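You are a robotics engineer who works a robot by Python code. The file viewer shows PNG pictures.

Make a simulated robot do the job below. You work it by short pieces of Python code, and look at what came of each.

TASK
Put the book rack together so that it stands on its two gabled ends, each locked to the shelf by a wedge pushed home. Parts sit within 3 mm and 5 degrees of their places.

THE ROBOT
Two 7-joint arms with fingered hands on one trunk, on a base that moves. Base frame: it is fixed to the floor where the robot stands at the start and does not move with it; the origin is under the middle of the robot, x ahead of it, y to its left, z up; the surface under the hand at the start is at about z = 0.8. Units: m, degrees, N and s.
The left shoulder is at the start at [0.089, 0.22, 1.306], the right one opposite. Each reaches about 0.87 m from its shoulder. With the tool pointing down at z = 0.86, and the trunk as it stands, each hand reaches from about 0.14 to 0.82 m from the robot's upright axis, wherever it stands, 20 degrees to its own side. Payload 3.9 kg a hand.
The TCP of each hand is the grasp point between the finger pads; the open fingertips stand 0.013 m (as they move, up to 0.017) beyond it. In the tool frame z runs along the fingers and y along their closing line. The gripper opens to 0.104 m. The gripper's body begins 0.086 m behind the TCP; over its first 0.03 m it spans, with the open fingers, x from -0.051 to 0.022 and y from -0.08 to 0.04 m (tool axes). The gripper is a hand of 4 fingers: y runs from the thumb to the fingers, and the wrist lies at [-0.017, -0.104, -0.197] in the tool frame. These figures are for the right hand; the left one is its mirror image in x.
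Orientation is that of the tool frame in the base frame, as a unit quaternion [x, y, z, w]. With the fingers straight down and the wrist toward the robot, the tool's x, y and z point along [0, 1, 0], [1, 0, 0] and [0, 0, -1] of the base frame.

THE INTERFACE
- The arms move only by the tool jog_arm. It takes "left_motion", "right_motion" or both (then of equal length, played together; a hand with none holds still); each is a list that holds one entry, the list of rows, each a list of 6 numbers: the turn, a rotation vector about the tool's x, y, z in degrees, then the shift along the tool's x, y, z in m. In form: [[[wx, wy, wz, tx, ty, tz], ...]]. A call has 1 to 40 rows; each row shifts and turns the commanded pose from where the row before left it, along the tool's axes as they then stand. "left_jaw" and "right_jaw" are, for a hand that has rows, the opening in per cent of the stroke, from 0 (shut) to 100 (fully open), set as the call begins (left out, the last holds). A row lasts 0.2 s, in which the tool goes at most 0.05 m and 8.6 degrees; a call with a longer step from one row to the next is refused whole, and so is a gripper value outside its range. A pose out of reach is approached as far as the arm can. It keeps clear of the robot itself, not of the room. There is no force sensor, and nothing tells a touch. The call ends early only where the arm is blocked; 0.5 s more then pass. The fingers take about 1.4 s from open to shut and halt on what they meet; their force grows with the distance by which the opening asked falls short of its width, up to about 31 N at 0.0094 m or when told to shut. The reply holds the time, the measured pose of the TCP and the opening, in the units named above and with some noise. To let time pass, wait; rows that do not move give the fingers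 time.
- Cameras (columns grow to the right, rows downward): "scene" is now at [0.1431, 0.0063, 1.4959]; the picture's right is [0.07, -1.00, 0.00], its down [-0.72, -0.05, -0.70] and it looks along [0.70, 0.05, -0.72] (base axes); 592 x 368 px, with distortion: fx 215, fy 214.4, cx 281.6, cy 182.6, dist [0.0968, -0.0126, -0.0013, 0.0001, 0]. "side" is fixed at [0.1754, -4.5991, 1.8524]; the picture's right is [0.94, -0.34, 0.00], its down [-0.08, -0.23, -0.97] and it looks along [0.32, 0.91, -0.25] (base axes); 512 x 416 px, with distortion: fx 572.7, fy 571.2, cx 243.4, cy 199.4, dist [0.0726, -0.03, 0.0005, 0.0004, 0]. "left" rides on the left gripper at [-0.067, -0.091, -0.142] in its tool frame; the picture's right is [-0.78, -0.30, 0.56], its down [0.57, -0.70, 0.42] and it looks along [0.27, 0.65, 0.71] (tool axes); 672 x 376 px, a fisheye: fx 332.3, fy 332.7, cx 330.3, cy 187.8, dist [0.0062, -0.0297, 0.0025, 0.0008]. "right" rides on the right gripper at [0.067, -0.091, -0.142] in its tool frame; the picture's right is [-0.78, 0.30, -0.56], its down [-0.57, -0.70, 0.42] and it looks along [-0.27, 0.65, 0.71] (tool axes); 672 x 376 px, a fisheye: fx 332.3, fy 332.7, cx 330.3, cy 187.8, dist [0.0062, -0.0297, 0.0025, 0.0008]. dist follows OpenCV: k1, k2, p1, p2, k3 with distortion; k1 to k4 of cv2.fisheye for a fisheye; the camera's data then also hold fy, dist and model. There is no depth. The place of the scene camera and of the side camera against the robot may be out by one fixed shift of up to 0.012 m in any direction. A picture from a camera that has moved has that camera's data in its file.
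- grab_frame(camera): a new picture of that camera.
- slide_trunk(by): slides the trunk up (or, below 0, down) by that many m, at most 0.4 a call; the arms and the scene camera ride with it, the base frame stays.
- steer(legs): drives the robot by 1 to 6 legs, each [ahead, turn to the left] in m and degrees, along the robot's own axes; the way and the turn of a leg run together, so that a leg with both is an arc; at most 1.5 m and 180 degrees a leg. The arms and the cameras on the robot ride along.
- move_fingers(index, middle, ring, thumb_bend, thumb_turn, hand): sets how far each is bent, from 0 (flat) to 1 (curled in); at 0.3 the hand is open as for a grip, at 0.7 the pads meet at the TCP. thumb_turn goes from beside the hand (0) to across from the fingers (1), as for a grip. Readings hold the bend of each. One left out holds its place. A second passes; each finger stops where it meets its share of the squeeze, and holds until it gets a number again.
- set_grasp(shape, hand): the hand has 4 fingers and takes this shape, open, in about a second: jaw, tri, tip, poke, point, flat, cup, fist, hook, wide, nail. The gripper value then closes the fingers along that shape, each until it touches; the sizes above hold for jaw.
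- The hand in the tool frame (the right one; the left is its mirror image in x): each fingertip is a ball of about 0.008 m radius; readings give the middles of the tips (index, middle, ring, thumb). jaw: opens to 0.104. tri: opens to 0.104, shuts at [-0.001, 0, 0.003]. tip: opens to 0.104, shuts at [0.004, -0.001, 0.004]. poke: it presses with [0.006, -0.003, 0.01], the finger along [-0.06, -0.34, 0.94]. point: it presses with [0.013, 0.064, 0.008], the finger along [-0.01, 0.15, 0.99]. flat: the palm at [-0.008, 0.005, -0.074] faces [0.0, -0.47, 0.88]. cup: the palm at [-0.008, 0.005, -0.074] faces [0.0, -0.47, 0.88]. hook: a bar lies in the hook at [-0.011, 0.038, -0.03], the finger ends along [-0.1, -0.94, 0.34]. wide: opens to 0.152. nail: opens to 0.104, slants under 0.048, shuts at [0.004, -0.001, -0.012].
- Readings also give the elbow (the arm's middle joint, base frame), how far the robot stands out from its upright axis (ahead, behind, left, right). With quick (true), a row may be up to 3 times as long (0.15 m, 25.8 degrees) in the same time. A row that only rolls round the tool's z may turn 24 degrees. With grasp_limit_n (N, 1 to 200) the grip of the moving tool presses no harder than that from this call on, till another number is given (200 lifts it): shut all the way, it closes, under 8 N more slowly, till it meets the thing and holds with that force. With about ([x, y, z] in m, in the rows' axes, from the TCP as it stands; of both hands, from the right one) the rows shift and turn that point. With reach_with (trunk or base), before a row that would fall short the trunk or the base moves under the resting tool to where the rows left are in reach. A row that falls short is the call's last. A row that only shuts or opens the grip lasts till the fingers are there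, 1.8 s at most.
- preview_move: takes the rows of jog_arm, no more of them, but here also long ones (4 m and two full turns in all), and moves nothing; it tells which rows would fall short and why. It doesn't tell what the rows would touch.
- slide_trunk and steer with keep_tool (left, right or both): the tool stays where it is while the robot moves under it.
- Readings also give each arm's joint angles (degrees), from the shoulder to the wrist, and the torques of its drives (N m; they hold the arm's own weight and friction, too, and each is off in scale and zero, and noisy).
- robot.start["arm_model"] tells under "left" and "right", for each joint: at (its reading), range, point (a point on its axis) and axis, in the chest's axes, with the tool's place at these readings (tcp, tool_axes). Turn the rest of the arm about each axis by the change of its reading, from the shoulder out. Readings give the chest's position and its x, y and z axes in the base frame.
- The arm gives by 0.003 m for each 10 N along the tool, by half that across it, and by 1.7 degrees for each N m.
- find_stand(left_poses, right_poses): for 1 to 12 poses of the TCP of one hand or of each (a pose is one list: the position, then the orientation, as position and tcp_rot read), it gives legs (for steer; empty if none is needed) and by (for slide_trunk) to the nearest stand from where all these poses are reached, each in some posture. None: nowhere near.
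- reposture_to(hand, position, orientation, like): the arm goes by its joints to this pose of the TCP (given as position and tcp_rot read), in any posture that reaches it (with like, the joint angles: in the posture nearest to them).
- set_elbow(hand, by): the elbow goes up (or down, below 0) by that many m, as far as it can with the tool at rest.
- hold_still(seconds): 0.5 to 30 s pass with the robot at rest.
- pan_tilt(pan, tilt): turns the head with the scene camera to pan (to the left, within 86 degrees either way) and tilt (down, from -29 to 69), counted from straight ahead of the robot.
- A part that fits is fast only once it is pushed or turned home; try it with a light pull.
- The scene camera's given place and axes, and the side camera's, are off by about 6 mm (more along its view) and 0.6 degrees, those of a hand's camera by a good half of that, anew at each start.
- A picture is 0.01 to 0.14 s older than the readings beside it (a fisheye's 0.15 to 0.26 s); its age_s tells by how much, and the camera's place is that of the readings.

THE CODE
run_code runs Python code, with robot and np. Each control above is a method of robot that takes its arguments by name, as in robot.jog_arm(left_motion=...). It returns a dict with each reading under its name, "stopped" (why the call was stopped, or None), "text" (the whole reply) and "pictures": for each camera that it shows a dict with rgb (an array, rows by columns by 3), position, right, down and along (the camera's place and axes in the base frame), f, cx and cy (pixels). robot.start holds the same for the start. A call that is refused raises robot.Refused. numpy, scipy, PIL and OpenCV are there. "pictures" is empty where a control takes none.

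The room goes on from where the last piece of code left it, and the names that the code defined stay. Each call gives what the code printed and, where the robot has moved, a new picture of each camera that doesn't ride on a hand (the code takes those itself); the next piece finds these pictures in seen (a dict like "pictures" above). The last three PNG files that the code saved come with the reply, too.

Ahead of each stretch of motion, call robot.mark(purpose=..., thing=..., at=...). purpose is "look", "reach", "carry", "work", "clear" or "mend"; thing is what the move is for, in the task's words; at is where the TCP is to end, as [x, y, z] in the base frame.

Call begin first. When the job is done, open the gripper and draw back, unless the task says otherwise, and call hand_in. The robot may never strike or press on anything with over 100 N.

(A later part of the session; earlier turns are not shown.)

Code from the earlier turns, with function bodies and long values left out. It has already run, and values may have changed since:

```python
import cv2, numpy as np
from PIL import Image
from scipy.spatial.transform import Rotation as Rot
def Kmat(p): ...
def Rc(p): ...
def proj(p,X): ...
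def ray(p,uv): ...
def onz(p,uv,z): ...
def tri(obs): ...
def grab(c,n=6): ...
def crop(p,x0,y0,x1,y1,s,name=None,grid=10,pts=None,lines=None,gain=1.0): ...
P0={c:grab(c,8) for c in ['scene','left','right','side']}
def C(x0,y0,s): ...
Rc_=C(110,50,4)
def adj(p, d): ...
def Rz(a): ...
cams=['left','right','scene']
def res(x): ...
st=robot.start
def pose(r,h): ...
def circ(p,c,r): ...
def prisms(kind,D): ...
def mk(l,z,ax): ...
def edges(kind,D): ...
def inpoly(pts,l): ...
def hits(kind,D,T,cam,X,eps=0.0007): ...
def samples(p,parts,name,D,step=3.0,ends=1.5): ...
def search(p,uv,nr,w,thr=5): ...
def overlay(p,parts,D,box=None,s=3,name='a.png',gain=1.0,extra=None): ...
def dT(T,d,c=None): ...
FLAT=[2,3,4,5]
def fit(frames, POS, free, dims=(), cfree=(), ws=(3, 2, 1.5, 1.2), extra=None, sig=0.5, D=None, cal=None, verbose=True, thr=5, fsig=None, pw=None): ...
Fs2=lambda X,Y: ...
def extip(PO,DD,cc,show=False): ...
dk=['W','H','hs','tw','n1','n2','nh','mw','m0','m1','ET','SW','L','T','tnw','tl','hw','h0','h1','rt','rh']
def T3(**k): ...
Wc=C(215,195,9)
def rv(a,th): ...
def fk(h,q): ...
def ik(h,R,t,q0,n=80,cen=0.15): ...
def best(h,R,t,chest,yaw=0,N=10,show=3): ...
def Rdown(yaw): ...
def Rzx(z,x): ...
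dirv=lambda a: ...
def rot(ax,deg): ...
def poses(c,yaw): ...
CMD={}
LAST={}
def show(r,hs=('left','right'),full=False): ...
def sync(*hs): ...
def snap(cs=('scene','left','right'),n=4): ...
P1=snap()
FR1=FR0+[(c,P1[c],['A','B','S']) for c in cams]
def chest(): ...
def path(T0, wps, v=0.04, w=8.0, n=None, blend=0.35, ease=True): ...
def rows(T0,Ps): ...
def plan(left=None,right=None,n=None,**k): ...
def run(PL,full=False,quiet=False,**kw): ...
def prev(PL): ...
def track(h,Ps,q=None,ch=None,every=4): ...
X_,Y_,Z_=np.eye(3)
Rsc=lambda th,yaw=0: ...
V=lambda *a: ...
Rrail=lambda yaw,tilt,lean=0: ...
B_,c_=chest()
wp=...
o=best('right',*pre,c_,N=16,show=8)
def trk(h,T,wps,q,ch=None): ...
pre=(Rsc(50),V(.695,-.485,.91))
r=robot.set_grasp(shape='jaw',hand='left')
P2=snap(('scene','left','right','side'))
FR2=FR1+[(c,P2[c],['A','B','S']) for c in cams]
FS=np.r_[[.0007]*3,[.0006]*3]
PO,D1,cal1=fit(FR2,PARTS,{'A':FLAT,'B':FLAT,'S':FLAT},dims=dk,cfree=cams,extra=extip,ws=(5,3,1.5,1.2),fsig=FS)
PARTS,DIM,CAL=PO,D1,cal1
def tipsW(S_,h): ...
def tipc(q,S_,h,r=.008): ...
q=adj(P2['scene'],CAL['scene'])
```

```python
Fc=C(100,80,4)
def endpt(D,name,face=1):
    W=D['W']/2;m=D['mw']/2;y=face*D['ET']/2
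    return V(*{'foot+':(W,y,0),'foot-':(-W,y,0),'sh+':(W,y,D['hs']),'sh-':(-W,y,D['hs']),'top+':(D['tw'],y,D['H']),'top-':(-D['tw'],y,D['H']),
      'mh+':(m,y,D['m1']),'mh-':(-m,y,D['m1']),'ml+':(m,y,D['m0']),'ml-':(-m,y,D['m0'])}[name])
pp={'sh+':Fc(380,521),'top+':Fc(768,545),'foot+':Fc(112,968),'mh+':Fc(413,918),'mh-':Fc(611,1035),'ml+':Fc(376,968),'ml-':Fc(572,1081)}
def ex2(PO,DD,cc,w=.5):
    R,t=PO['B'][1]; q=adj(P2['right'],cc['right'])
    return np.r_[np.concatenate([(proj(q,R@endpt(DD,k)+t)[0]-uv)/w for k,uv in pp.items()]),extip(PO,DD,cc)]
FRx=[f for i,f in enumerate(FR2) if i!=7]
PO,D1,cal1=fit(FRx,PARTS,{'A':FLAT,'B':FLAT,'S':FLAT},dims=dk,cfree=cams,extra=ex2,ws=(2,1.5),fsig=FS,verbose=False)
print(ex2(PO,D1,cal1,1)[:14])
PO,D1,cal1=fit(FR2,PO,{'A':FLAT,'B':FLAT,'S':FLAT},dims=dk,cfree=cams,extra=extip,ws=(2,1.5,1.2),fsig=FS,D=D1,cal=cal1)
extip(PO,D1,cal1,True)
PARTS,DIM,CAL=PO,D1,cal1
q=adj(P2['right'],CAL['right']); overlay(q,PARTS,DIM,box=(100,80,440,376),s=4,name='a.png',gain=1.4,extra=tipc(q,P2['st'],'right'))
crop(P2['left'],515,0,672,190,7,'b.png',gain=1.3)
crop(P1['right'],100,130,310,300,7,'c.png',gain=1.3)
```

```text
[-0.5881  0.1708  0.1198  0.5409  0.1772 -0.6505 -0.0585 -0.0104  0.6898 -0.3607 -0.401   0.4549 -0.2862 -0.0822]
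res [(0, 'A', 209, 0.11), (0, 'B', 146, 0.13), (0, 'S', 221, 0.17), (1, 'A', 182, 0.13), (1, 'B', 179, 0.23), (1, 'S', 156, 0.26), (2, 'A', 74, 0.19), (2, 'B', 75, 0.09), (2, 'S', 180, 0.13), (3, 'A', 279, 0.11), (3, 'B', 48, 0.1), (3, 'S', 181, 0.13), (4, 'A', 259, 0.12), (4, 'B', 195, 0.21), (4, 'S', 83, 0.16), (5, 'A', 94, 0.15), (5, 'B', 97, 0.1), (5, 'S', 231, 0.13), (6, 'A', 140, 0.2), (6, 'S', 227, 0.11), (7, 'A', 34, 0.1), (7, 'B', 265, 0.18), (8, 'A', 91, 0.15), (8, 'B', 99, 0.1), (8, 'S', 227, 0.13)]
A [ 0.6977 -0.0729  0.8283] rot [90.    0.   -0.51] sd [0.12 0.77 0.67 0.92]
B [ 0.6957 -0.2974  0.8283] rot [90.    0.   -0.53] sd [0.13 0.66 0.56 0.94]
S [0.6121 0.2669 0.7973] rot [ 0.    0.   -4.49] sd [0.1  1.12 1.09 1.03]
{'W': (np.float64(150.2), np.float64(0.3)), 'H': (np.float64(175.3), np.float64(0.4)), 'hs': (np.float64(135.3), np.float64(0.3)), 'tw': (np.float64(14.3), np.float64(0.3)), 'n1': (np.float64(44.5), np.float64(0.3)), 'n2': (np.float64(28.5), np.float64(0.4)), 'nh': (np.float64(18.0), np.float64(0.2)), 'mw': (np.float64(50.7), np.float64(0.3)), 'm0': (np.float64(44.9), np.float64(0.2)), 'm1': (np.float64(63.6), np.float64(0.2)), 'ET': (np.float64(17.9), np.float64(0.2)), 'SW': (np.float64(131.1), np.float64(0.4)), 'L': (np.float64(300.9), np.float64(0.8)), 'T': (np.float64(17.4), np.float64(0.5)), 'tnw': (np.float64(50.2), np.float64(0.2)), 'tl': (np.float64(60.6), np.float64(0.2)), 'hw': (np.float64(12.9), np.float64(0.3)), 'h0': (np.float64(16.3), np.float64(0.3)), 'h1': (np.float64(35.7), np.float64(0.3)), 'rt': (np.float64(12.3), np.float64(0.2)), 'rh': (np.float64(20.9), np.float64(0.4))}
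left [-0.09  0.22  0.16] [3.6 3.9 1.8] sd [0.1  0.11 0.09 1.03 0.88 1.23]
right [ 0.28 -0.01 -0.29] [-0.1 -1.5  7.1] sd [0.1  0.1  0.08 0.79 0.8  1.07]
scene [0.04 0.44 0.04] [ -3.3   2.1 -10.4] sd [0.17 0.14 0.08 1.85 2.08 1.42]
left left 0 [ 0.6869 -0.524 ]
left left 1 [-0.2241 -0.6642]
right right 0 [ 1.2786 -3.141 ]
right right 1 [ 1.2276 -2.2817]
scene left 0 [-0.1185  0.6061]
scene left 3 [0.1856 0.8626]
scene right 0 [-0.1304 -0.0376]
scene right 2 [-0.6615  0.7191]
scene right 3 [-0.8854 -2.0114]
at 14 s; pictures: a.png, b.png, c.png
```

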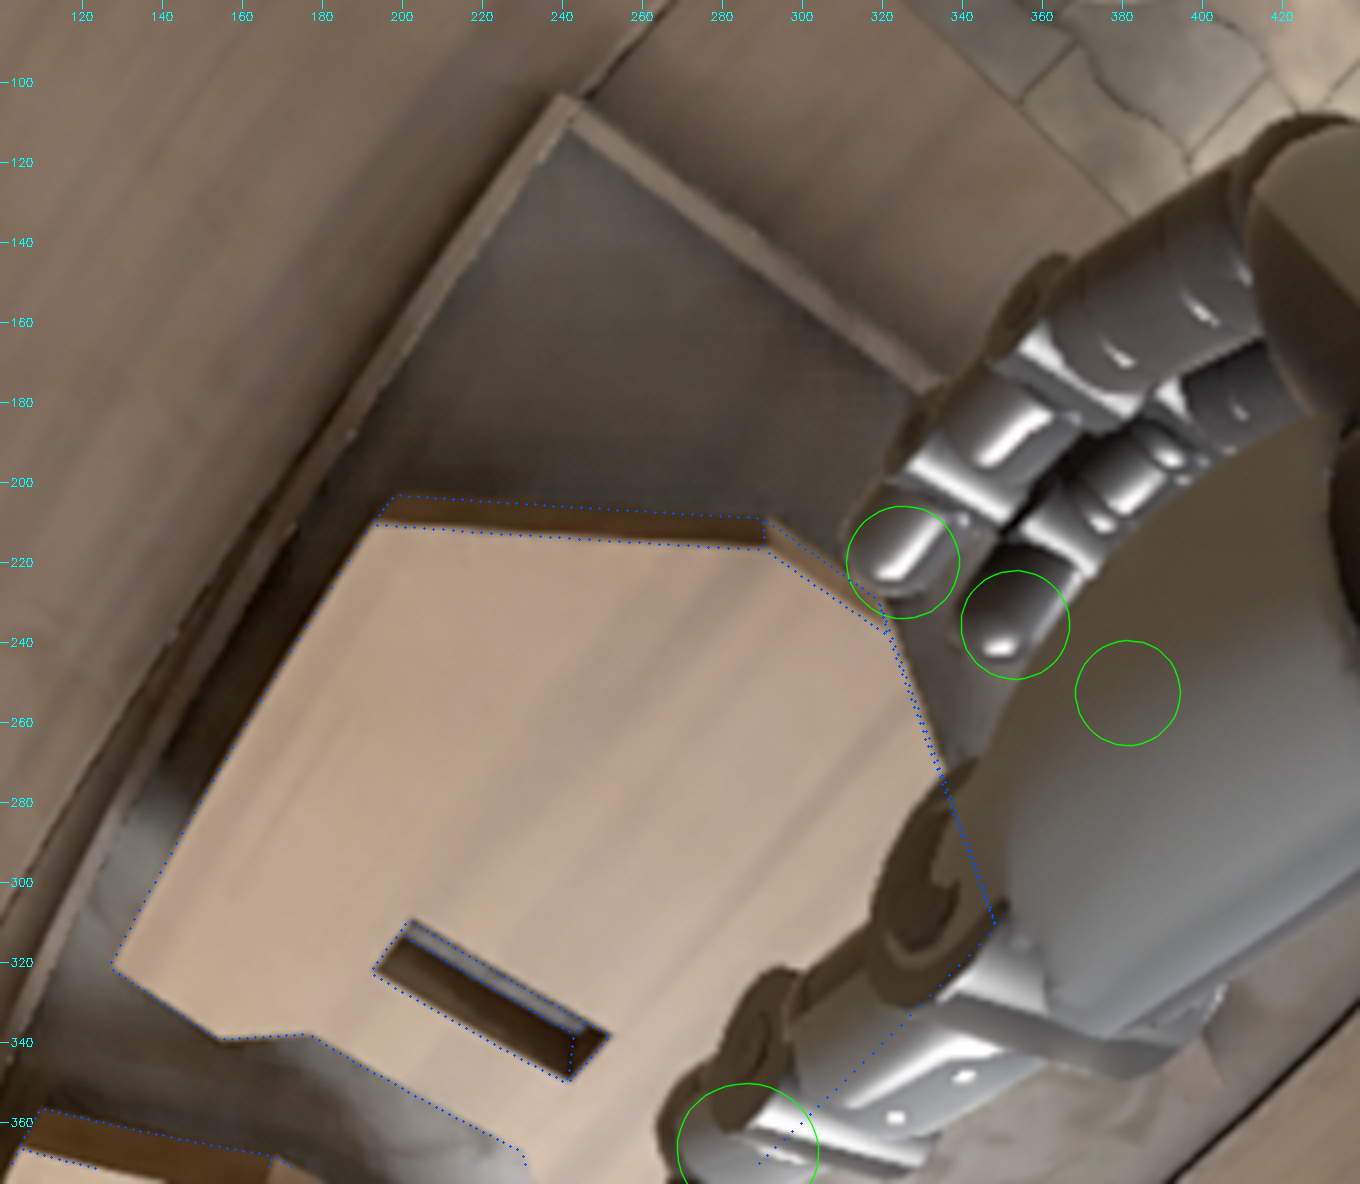

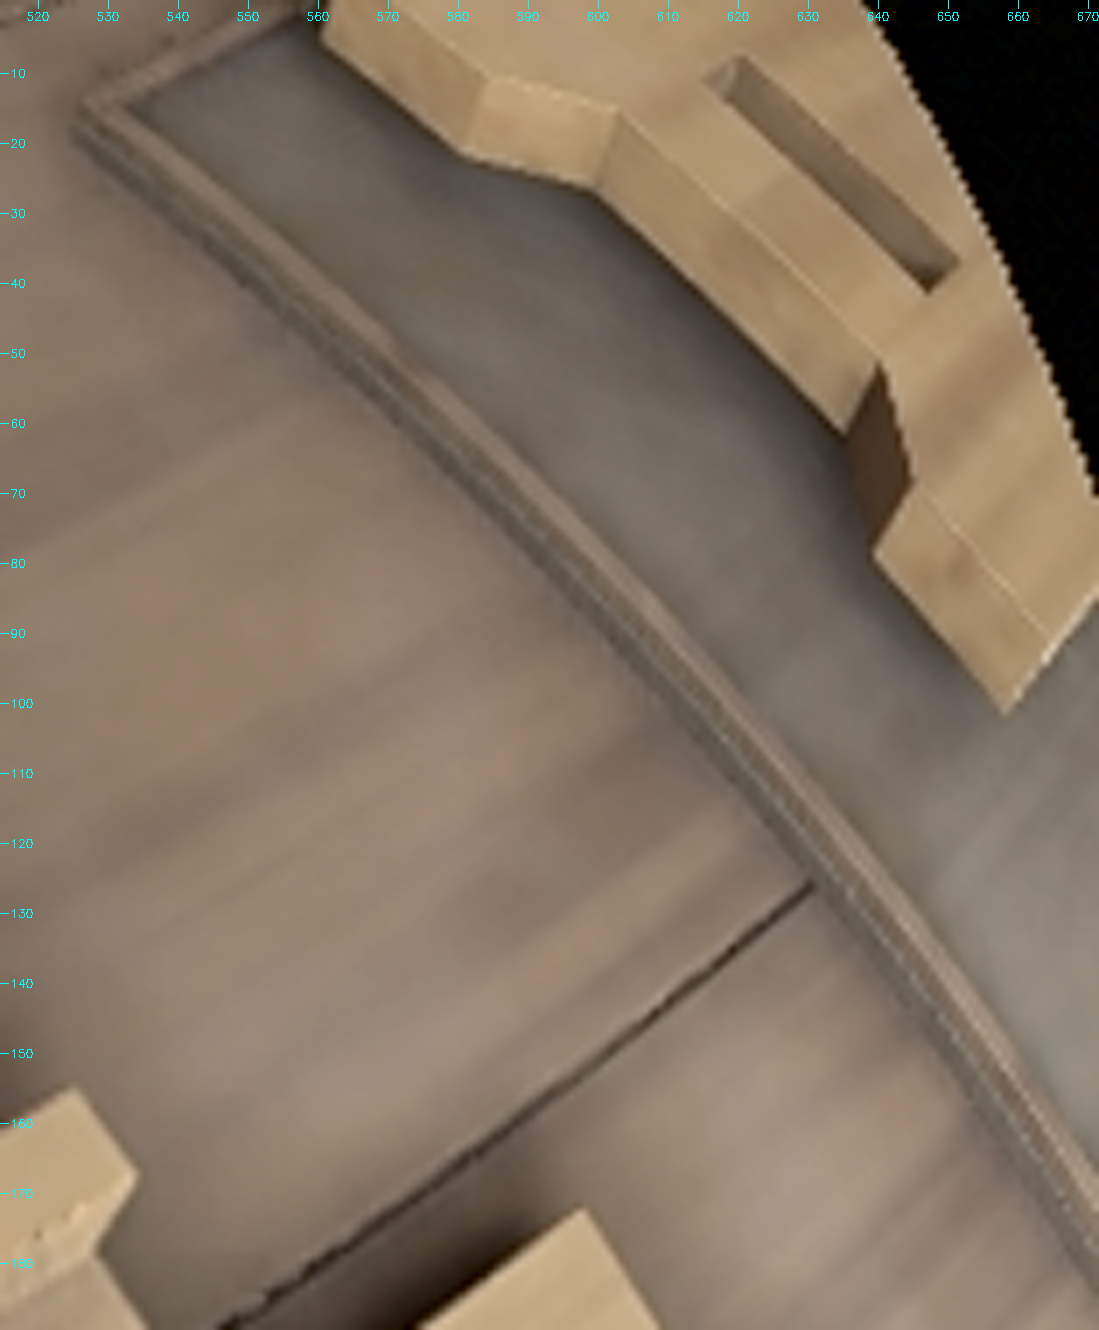

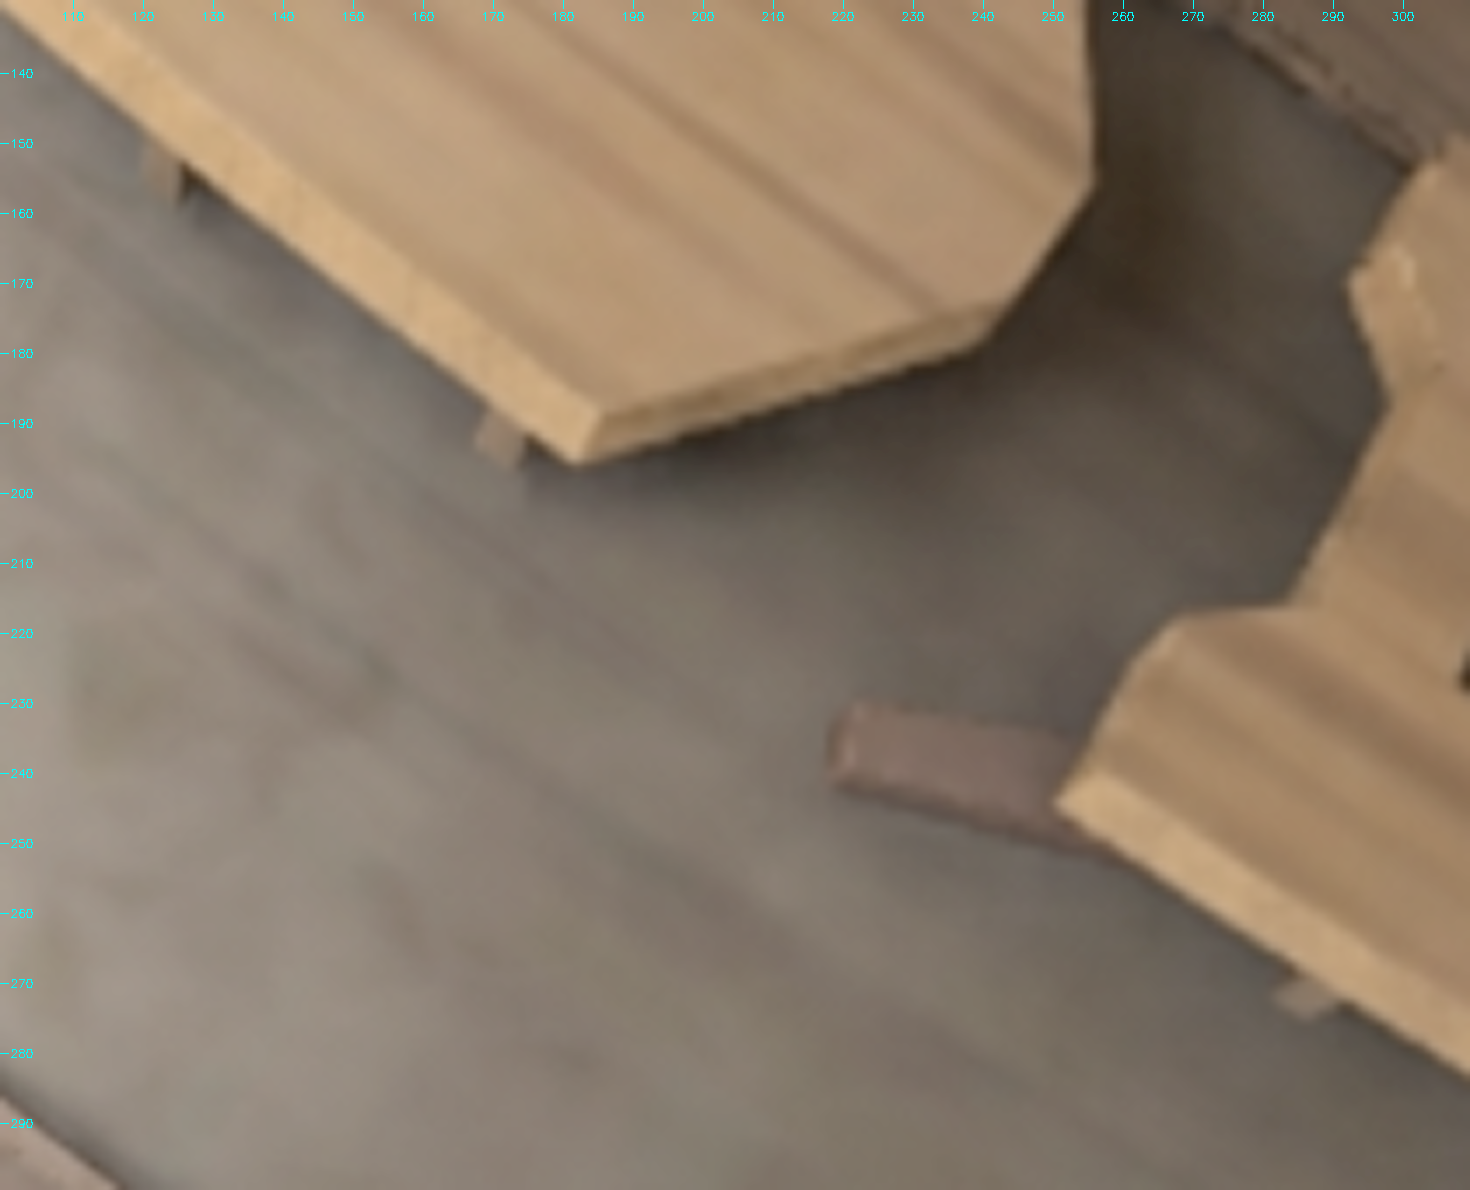

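```python
A_=lambda P,c:adj(P[c],CAL[c])
c1=C(100,130,7);c2=C(140,130,14);c3=C(560,90,9);c4=C(515,0,7)
print('batA2 left corner',tri([(A_(P1,'right'),c1(474,447)),(A_(P0,'right'),c2(710,722)),(A_(P0,'left'),c3(399,620))]))
print('batA2 right corner',tri([(A_(P1,'right'),c1(513,471)),(A_(P0,'right'),c2(755,752)),(A_(P0,'left'),c3(415,632))]))
print('batA1 right corner',tri([(A_(P1,'right'),c1(177,207)),(A_(P0,'right'),c2(258,368)),(A_(P0,'left'),c3(137,882))]))
print('batB1',tri([(A_(P1,'right'),c1(1271,999)),(A_(P0,'right'),Wc(511,399)),(A_(P0,'left'),c3(866,152))]))
print('rim far-left top outer',tri([(A_(P2,'left'),c4(80,100)),(A_(P0,'right'),Rc_(273,72)),(A_(P1,'right'),(317/2,91/2))]))
X,_=tri([(A_(P2,'left'),c4(80,100)),(A_(P0,'right'),Rc_(273,72)),(A_(P1,'right'),(317/2,91/2))])
for z in np.arange(0,.012,.001): print(round(z,3),proj(A_(P2,'left'),X-Z_*z)[0],end=';')
print('\nmat top/bottom',c4(76,118),c4(70,135))
for z in(.803,.805,.807): print('right rim',z,onz(A_(P2,'right'),[Fc(565,90),Fc(570,128),Fc(925,395),Fc(945,378)],z)[:,:2].ravel())
t,R=pose(P2['st'],'right')
for n,uv,x in [('tip',(890,560),.009),('dip',(965,465),.010),('pip',(1085,350),.011),('mcp',(1300,225),.012)]:
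    v=ray(A_(P2,'right'),Fc(*uv))[0]@R; o=(A_(P2,'right')['position']-t)@R; print(n,o+v*(x-o[0])/v[0])
Sx=C(420,150,12)
for n,uv,x in [('tip',(478,556),.009),('dip',(560,545),.010),('pip',(675,510),.011),('mcp',(890,420),.012),('rtip',(580,685),-.032),('rdip',(670,690),-.033),('rpip',(835,675),-.034),('rmcp',(1040,570),-.035),('thtip',(410,377),0),('thip',(525,345),0),('thmcp',(720,305),0)]:
    v=ray(A_(P2,'scene'),Sx(*uv))[0]@R; o=(A_(P2,'scene')['position']-t)@R; print('scene',n,o+v*(x-o[0])/v[0])
crop(P2['side'],105,140,145,200,18,'a.png',gain=1.3)
```

```text
batA2 left corner (array([ 0.6227, -0.1912,  0.8015]), [array([ 1.3, -0. ]), array([-0.3, -0.5]), array([0.3, 0.8])])
batA2 right corner (array([ 0.6244, -0.1968,  0.7955]), [array([-0.4,  0.6]), array([-0.9,  0.4]), array([-0.4, -1.4])])
batA1 right corner (array([ 0.6253, -0.125 ,  0.7948]), [array([-0.1,  0.8]), array([-1.3,  0.4]), array([-0.5, -1.8])])
batB1 (array([ 0.6188, -0.3448,  0.806 ]), [array([ 0. , -0.3]), array([ 0.3, -0. ]), array([0.1, 0.4])])
rim far-left top outer (array([ 0.7925, -0.0351,  0.8042]), [array([0.7, 1.5]), array([-0. , -0.4]), array([ 0.9, -0.4])])
0.0 [526.68    15.3283];0.001 [526.5771  15.9647];0.002 [526.4741  16.5993];0.003 [526.3708  17.232 ];0.004 [526.2673  17.8628];0.005 [526.1637  18.4916];0.006 [526.0599  19.1187];0.007 [525.9559  19.7438];0.008 [525.8517  20.3671];0.009 [525.7474  20.9884];0.01 [525.6429  21.608 ];0.011 [525.5383  22.2256];
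mat top/bottom (525.4285714285714, 16.428571428571427) (524.5714285714286, 18.857142857142858)
right rim 0.803 [ 0.7884 -0.5148  0.7831 -0.5095  0.6941 -0.5092  0.693  -0.5144]
right rim 0.805 [ 0.7882 -0.515   0.783  -0.5097  0.6946 -0.5094  0.6935 -0.5146]
right rim 0.807 [ 0.788  -0.5152  0.7828 -0.5099  0.6951 -0.5096  0.694  -0.5147]
tip [0.009  0.0262 0.0092]
dip [ 0.01    0.036  -0.0062]
pip [ 0.011   0.0416 -0.032 ]
mcp [ 0.012   0.0323 -0.0729]
scene tip [0.009  0.0255 0.0056]
scene dip [ 0.01    0.0324 -0.0095]
scene pip [ 0.011   0.0333 -0.0315]
scene mcp [ 0.012   0.0244 -0.0714]
scene rtip [-0.032   0.0262  0.0037]
scene rdip [-0.033   0.0364 -0.0105]
scene rpip [-0.034   0.0462 -0.0375]
scene rmcp [-0.035   0.024  -0.0735]
scene thtip [ 0.     -0.0633  0.0038]
scene thip [ 0.     -0.0612 -0.0166]
scene thmcp [-0.     -0.0529 -0.0486]
at 14 s; pictures: a.png
```

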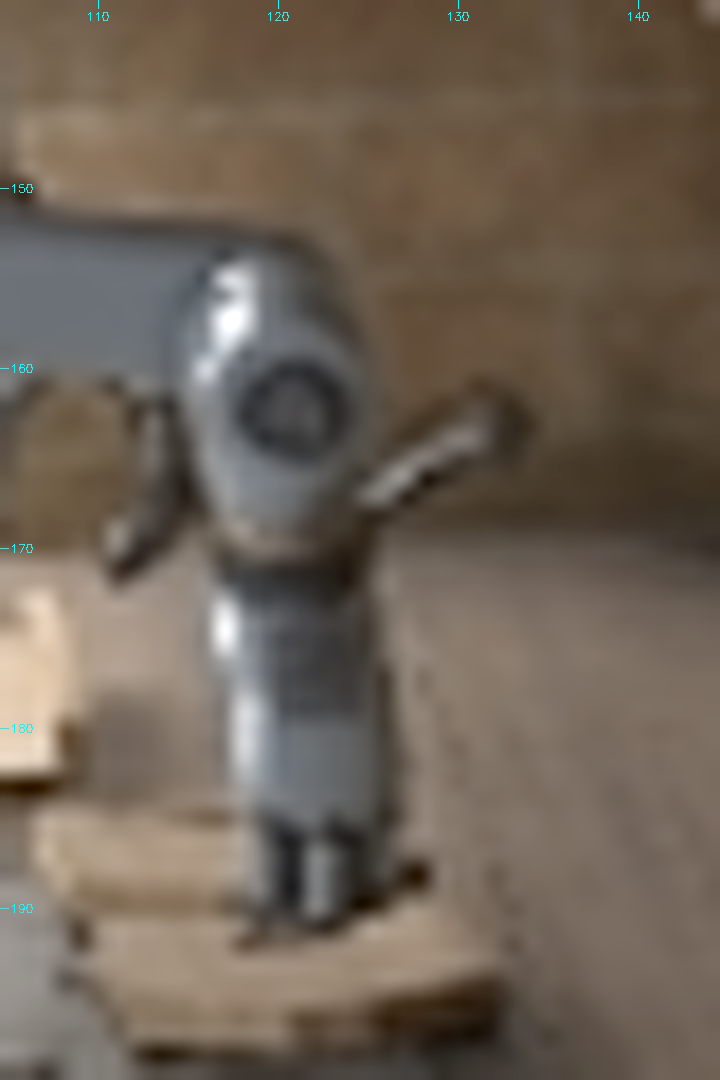

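```python
MNT={h:[] for h in('left','right')}
def addm(PP,S_=None):
    S_=S_ or PP['st']
    for h in MNT:
        if h in PP: t,R=pose(S_,h); MNT[h].append((R.T@Rc(PP[h]),(PP[h]['position']-t)@R))
addm(P0,st);addm(P1);addm(P2)
def tcp(PP,h):
    Rm=Rot.from_matrix([m[0] for m in MNT[h]]).mean().as_matrix(); tm=V(.067 if h=='right' else -.067,-.091,-.142)
    R=Rc(PP[h])@Rm.T; return R,PP[h]['position']-R@tm
def dev(PP,h):
    R,t=tcp(PP,h); print(h,'tcp',t,'dev',((t-CMD[h][1])*1000).round(1),np.degrees(Rot.from_matrix(R@CMD[h][0].T).as_rotvec()).round(2))
def tipsW(PP,h): R,t=tcp(PP,h); return np.array(PP['st'][h+'_fingertips'])@R.T+t
def tipc(q,PP,h,r=.008): return [circ(q,c,r) for c in tipsW(PP,h)]
def snap(cs=('scene','left','right'),n=4):
    o={c:grab(c,n) for c in cs}; o['st']=dict(LAST); addm(o); return o
dev(P2,'left');dev(P2,'right')
robot.mark(purpose='reach',thing='right gabled end',at=[.6945,-.449,.833])
run(plan(right=[(Rsc(55,-.5),V(.6945,-.479,.86)),(Rsc(55,-.5),V(.6945,-.475,.836))],v=.02),full=True)
P3=snap(('scene','right')); dev(P3,'right'); print(tipsW(P3,'right'))
PO,_,_=fit([('right',P3['right'],['A','B'])],PARTS,{'B':FLAT},ws=(4,2,1.2))
q=A_(P3,'right'); overlay(q,PO,DIM,box=(60,60,440,376),s=3,name='a.png',gain=1.5,extra=tipc(q,P3,'right'))
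q=A_(P3,'scene'); overlay(q,PO,DIM,box=(400,165,510,250),s=11,name='b.png',gain=1.6,extra=tipc(q,P3,'right'))
```

```text
left tcp [0.6723 0.2615 0.8918] dev [1.3 1.5 1.8] [0.04 0.12 0.12]
right tcp [ 0.6947 -0.4862  0.9099] dev [-0.3 -1.2 -0.1] [-0.19 -0.11 -0.33]
t 15.3 stopped None
right [ 0.6945 -0.4761  0.8414] w 0.0702  dev mm [ 0.  -1.1  5.4] deg [-0.59 -0.03 -0.42] 
   q [56.4, 61.5, -63.6, 41.4, 108.1, -79.8, 76.5] elb [0.3711, -0.4275, 1.1406] bend [0.57, 0.62, 0.57, 0.35, 0.97]
   tips [[0.0089, 0.0237, 0.0046], [-0.0113, 0.02, 0.0027], [-0.0315, 0.0253, -0.0001], [0.0003, -0.0605, 0.0015]] 
   tau [10.29, 7.08, 2.37, 0.21, -0.65, 0.44, 0.1]
right tcp [ 0.6954 -0.4764  0.8418] dev [ 0.9 -1.4  5.8] [-0.62 -0.01 -0.33]
[[ 0.7041 -0.4866  0.8199]
 [ 0.6839 -0.4857  0.824 ]
 [ 0.6637 -0.4908  0.8213]
 [ 0.6962 -0.44    0.8901]]
res [(0, 'B', 207, 0.23)]
B [ 0.6964 -0.2962  0.8275] rot [90.    0.   -0.48] sd [0.13 0.2  0.17 0.26]
at 15 s; pictures: scene, side, a.png, b.png
```

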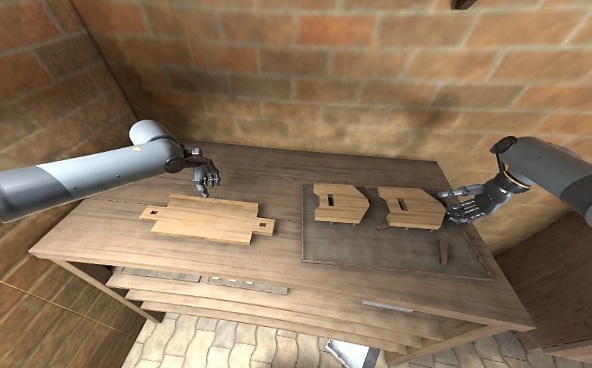

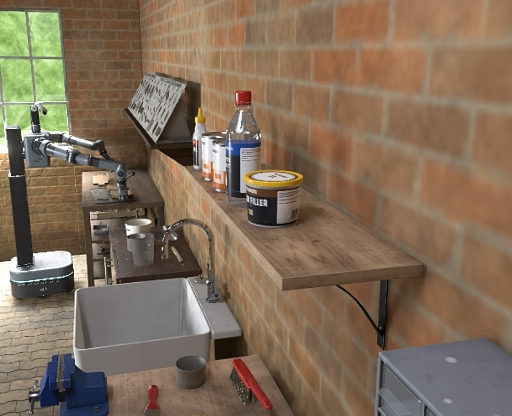

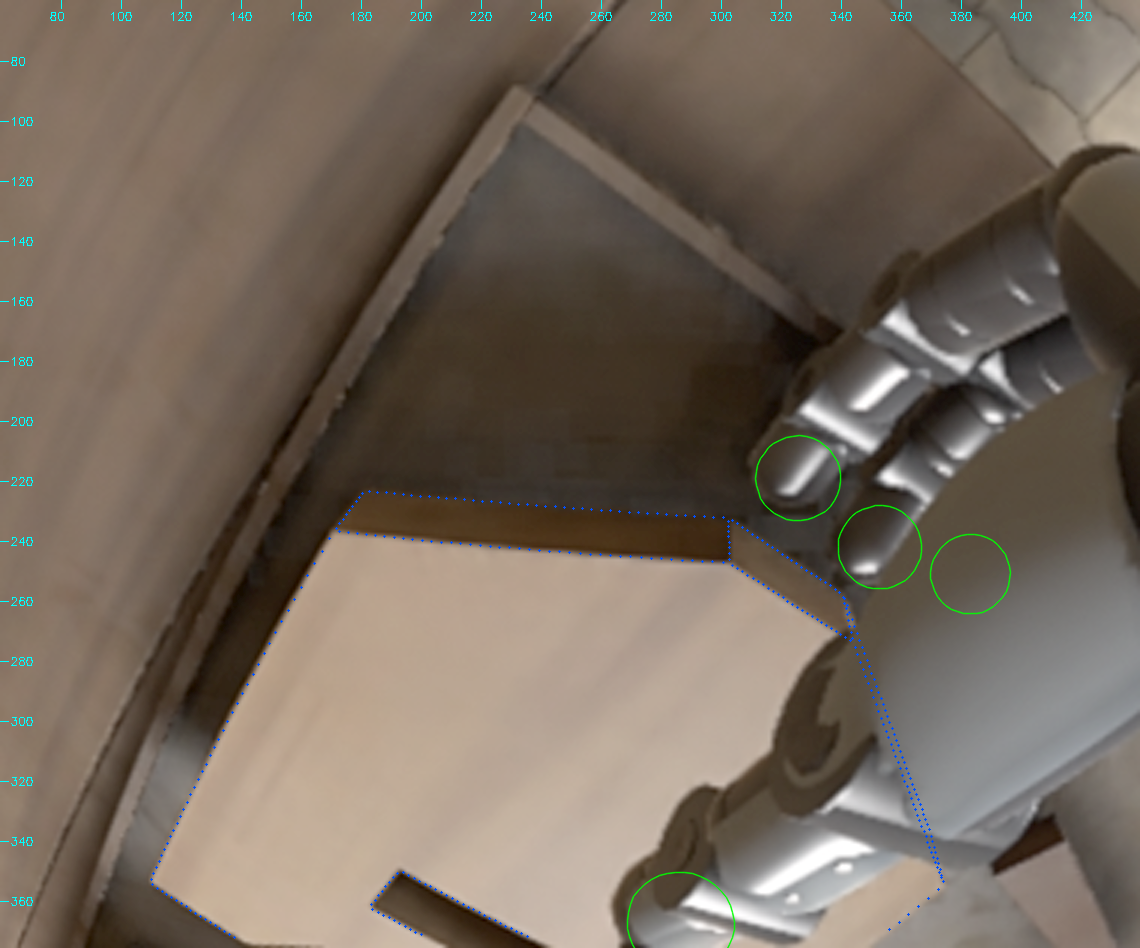

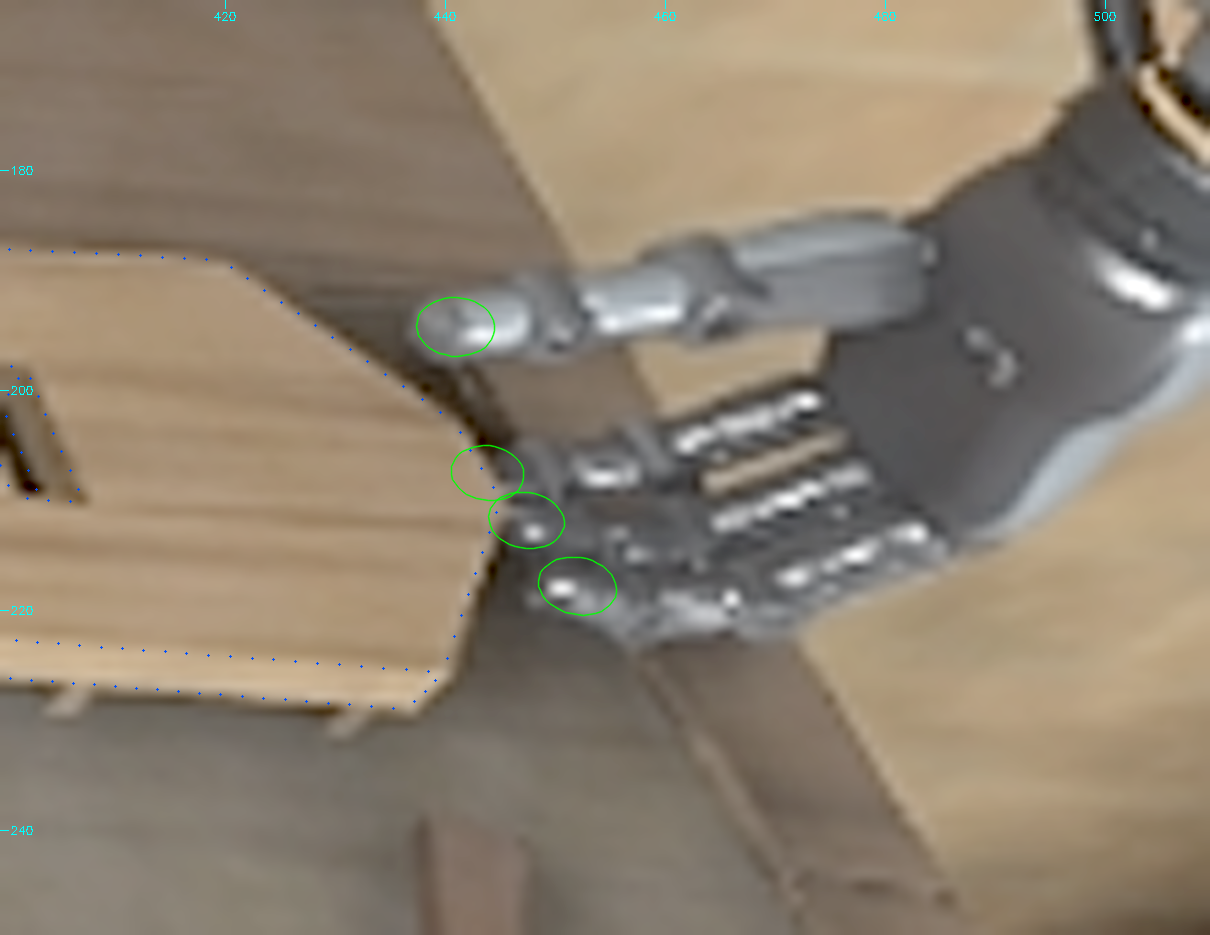

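```python
robot.mark(purpose='mend',thing='right gabled end',at=[.6945,-.462,.868])
run(plan(right=[(Rsc(49,-.5),V(.6945,-.462,.868))],v=.015),full=True)
r=robot.move_fingers(index=.43,middle=.43,ring=.43,hand='right'); show(r,['right'],True)
P4=snap(('scene','right')); dev(P4,'right'); print(tipsW(P4,'right'))
def finger(tip,mcp,L=(.045,.025,.026)):
    # planar chain with equal middle and end joint angles; returns mcp,pip,dip,tip in tool axes
    d=np.array(tip[1:])-mcp[1:]; D=np.linalg.norm(d); ph=np.linspace(0,1.6,400)
    cx=L[0]+L[1]*np.cos(ph)+L[2]*np.cos(2*ph); cy=L[1]*np.sin(ph)+L[2]*np.sin(2*ph); i=np.argmin(abs(np.hypot(cx,cy)-D))
    a=np.arctan2(d[0],d[1])+np.arctan2(cy[i],cx[i]); P=[np.array(mcp)]
    for k in range(3): P.append(P[-1]+V((tip[0]-mcp[0])*L[k]/sum(L),L[k]*np.sin(a-k*ph[i]),L[k]*np.cos(a-k*ph[i])))
    return np.array(P)
MCP=np.array([[.011,.024,-.076],[-.011,.0275,-.074],[-.033,.024,-.076]])
def chains(PP,h):
    R,t=tcp(PP,h); m=MCP*V(1 if h=='right' else -1,1,1)
    return [finger(tp,mm)@R.T+t for tp,mm in zip(PP['st'][h+'_fingertips'][:3],m)]
for PP in(P3,P4): print([c[1:,2].round(4) for c in chains(PP,'right')])
ex=lambda q,PP,h:tipc(q,PP,h)+[proj(q,c) for c in chains(PP,h)]+[circ(q,x,.001) for c in chains(PP,h) for x in c]
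q=A_(P4,'right'); overlay(q,PO,DIM,box=(240,80,460,300),s=5,name='a.png',gain=1.5,extra=ex(q,P4,'right'))
q=A_(P4,'scene'); overlay(q,PO,DIM,box=(400,165,510,250),s=11,name='b.png',gain=1.6,extra=ex(q,P4,'right'))
```

```text
t 16.8 stopped None
right [ 0.6951 -0.4624  0.8687] w 0.0689  dev mm [ 0.6 -0.4  0.7] deg [-0.23 -0.03 -0.27] 
   q [56.4, 70.5, -65.3, 60.6, 104.3, -77.0, 88.8] elb [0.3498, -0.4554, 1.1633] bend [0.58, 0.52, 0.57, 0.35, 0.97]
   tips [[0.0089, 0.023, 0.0034], [-0.0107, 0.0327, 0.0018], [-0.0328, 0.0254, 0.0015], [0.0003, -0.0605, 0.0015]] 
   tau [15.64, 10.34, 7.61, -0.83, -0.56, 0.0, -0.01]
t 17.7 stopped None
right [ 0.695  -0.4624  0.8686] w 0.0885  dev mm [ 0.5 -0.4  0.6] deg [-0.07  0.03 -0.12] 
   q [56.4, 70.5, -65.3, 60.5, 104.3, -77.0, 88.7] elb [0.3498, -0.4554, 1.1633] bend [0.43, 0.43, 0.43, 0.35, 0.97]
   tips [[0.0112, 0.0426, 0.0038], [-0.0109, 0.0435, 0.0037], [-0.0332, 0.0428, 0.0011], [0.0003, -0.0605, 0.0015]] 
   tau [15.52, 10.54, 7.36, -0.43, -0.62, 0.05, 0.03]
right tcp [ 0.6942 -0.4621  0.8688] dev [-0.3 -0.1  0.8] [-0.09  0.1  -0.29]
[[ 0.705  -0.4874  0.8342]
 [ 0.6828 -0.4877  0.8336]
 [ 0.6605 -0.4889  0.8359]
 [ 0.6951 -0.4212  0.9134]]
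[array([0.8253, 0.8141, 0.8198]), array([0.822 , 0.8134, 0.8239]), array([0.8238, 0.8127, 0.8212])]
[array([0.8559, 0.8379, 0.8341]), array([0.8519, 0.8347, 0.8336]), array([0.8558, 0.8379, 0.8359])]
at 18 s; pictures: scene, side, a.png, b.png
```

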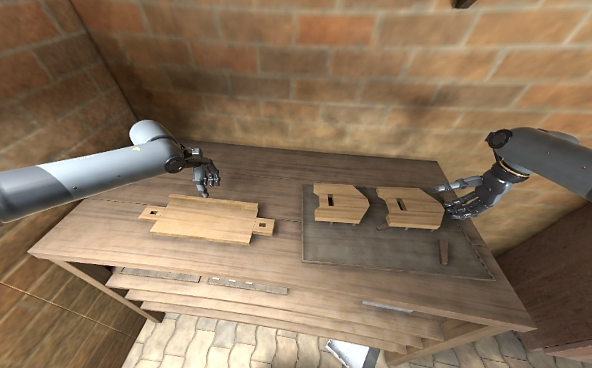

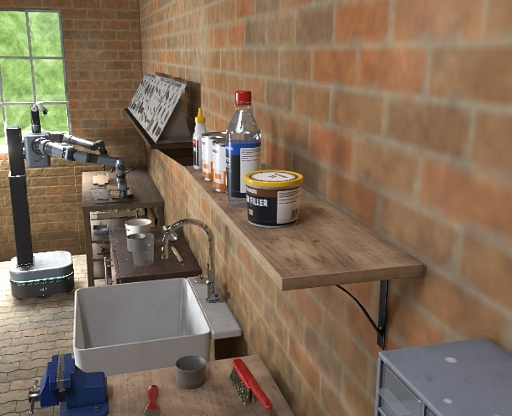

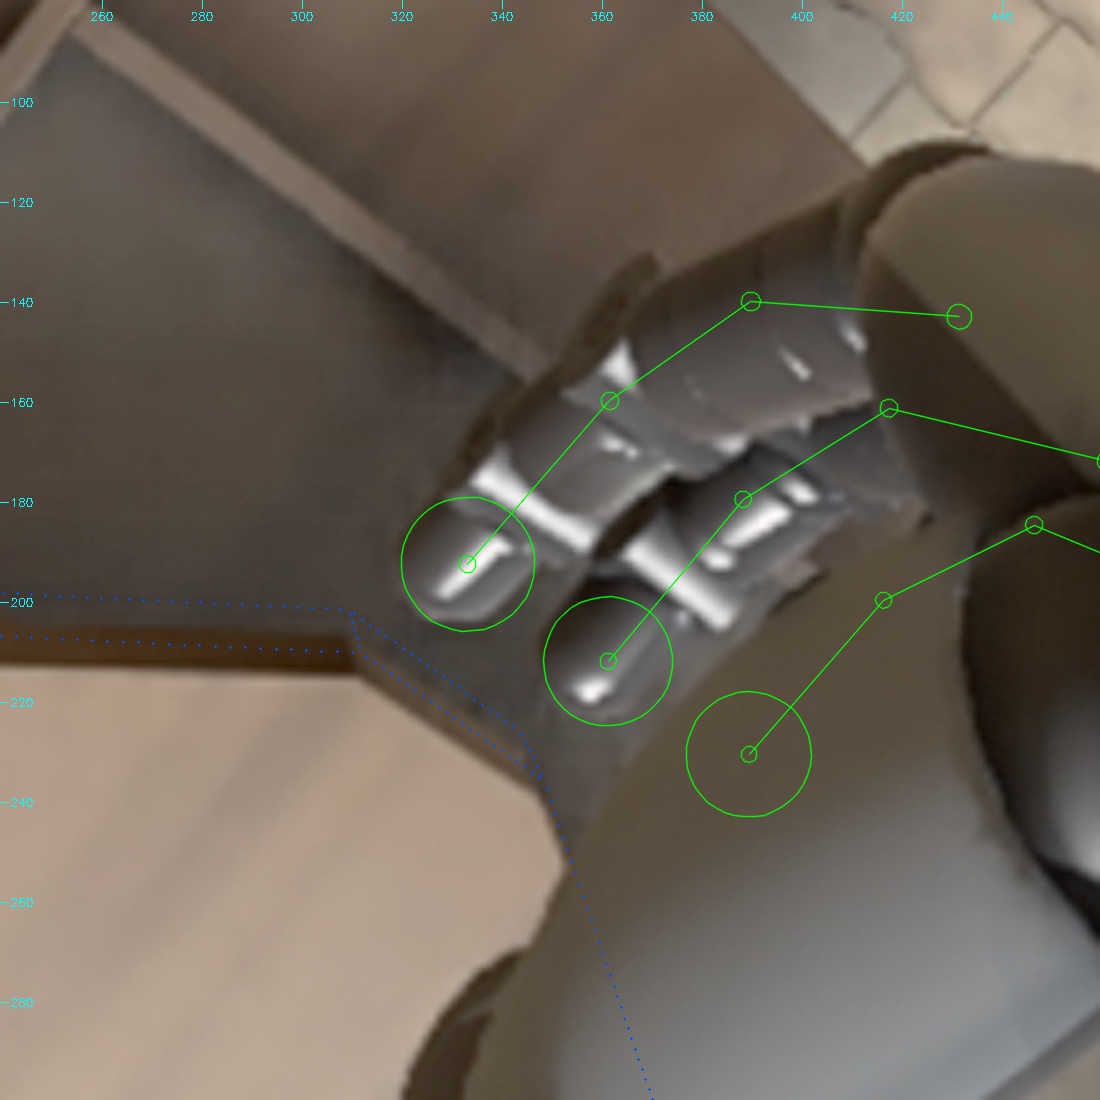

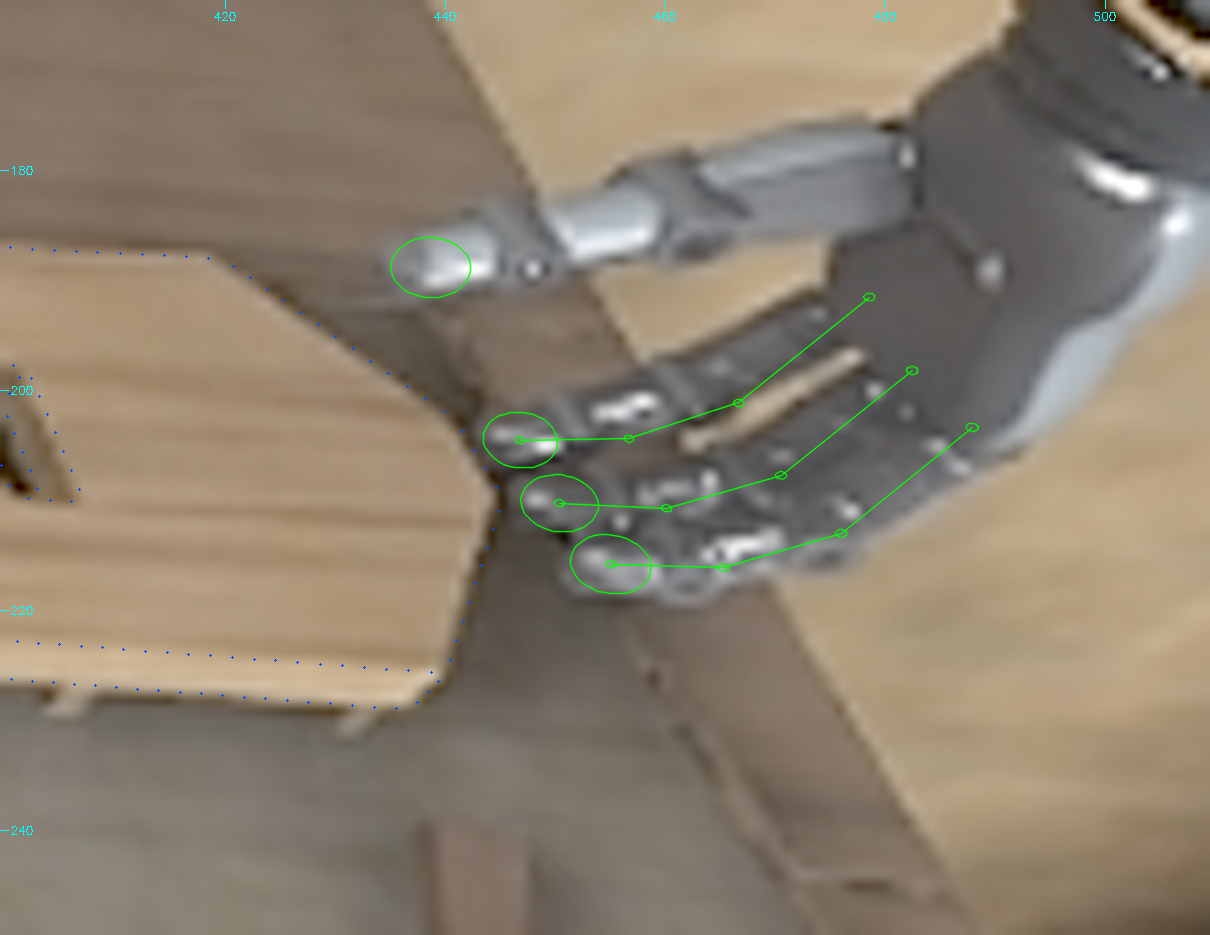

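```python
PO,_,_=fit([('right',P4['right'],['A','B'])],PO,{'B':FLAT},ws=(6,4,2,1.2)); PARTS['B']=PO['B']
c5=C(60,60,3)
print('rim corner',tri([(A_(P2,'right'),Fc(565,90)),(A_(P3,'right'),c5(519,84)),(A_(P2,'scene'),C(370,120,9)(640,678))]))
R,t=PO['B'][1]; top=R@V(0,0,DIM['H'])+t; print('gable top',top)
def tcp_for(R,tipw,tip): return np.array(tipw)-R@np.array(tip)
tipm=V(0,.043,.0038)
robot.mark(purpose='reach',thing='right gabled end',at=[.6945,-.43,.846])
T1=(Rsc(49,-.5),tcp_for(Rsc(49,-.5),V(top[0],top[1]-.0135,.8125),tipm)); print(T1[1])
run(plan(right=[T1],v=.008),full=True)
P5=snap(('scene','right')); dev(P5,'right'); print(tipsW(P5,'right'))
PO,_,_=fit([('right',P5['right'],['A','B'])],PARTS,{'B':FLAT},ws=(4,2,1.2))
q=A_(P5,'right'); overlay(q,PO,DIM,box=(200,80,460,300),s=5,name='a.png',gain=1.7,extra=tipc(q,P5,'right'))
```

```text
res [(0, 'B', 256, 0.14)]
B [ 0.6929 -0.2939  0.829 ] rot [90.    0.    0.45] sd [0.12 0.18 0.13 0.22]
rim corner (array([ 0.786 , -0.5162,  0.8044]), [array([3.2, 0.4]), array([ 8.5, -1.2]), array([-1.9, -1.5])])
gable top [ 0.6942 -0.4691  0.829 ]
[ 0.6944 -0.4573  0.8474]
t 19.2 stopped None
right [ 0.6951 -0.4567  0.849 ] w 0.0875  dev mm [0.7 0.6 1.6] deg [-0.33 -0.03 -0.27] 
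   q [55.1, 68.9, -65.5, 60.0, 103.5, -75.1, 88.9] elb [0.349, -0.4522, 1.1539] bend [0.43, 0.44, 0.43, 0.35, 0.97]
   tips [[0.0109, 0.0418, 0.0034], [-0.0105, 0.0421, 0.0044], [-0.0332, 0.0428, 0.0011], [0.0003, -0.0605, 0.0015]] 
   tau [13.88, 10.02, 5.92, -0.18, -0.71, 0.09, 0.06]
right tcp [ 0.6951 -0.4577  0.8483] dev [ 0.6 -0.4  0.9] [-0.36 -0.1  -0.3 ]
[[ 0.7057 -0.4829  0.8147]
 [ 0.6843 -0.4821  0.8138]
 [ 0.6615 -0.4847  0.8154]
 [ 0.6958 -0.4166  0.8928]]
res [(0, 'B', 220, 0.21)]
B [ 0.6943 -0.2945  0.8275] rot [90.    0.    0.45] sd [0.12 0.19 0.12 0.22]
at 19 s; pictures: scene, side, a.png
```

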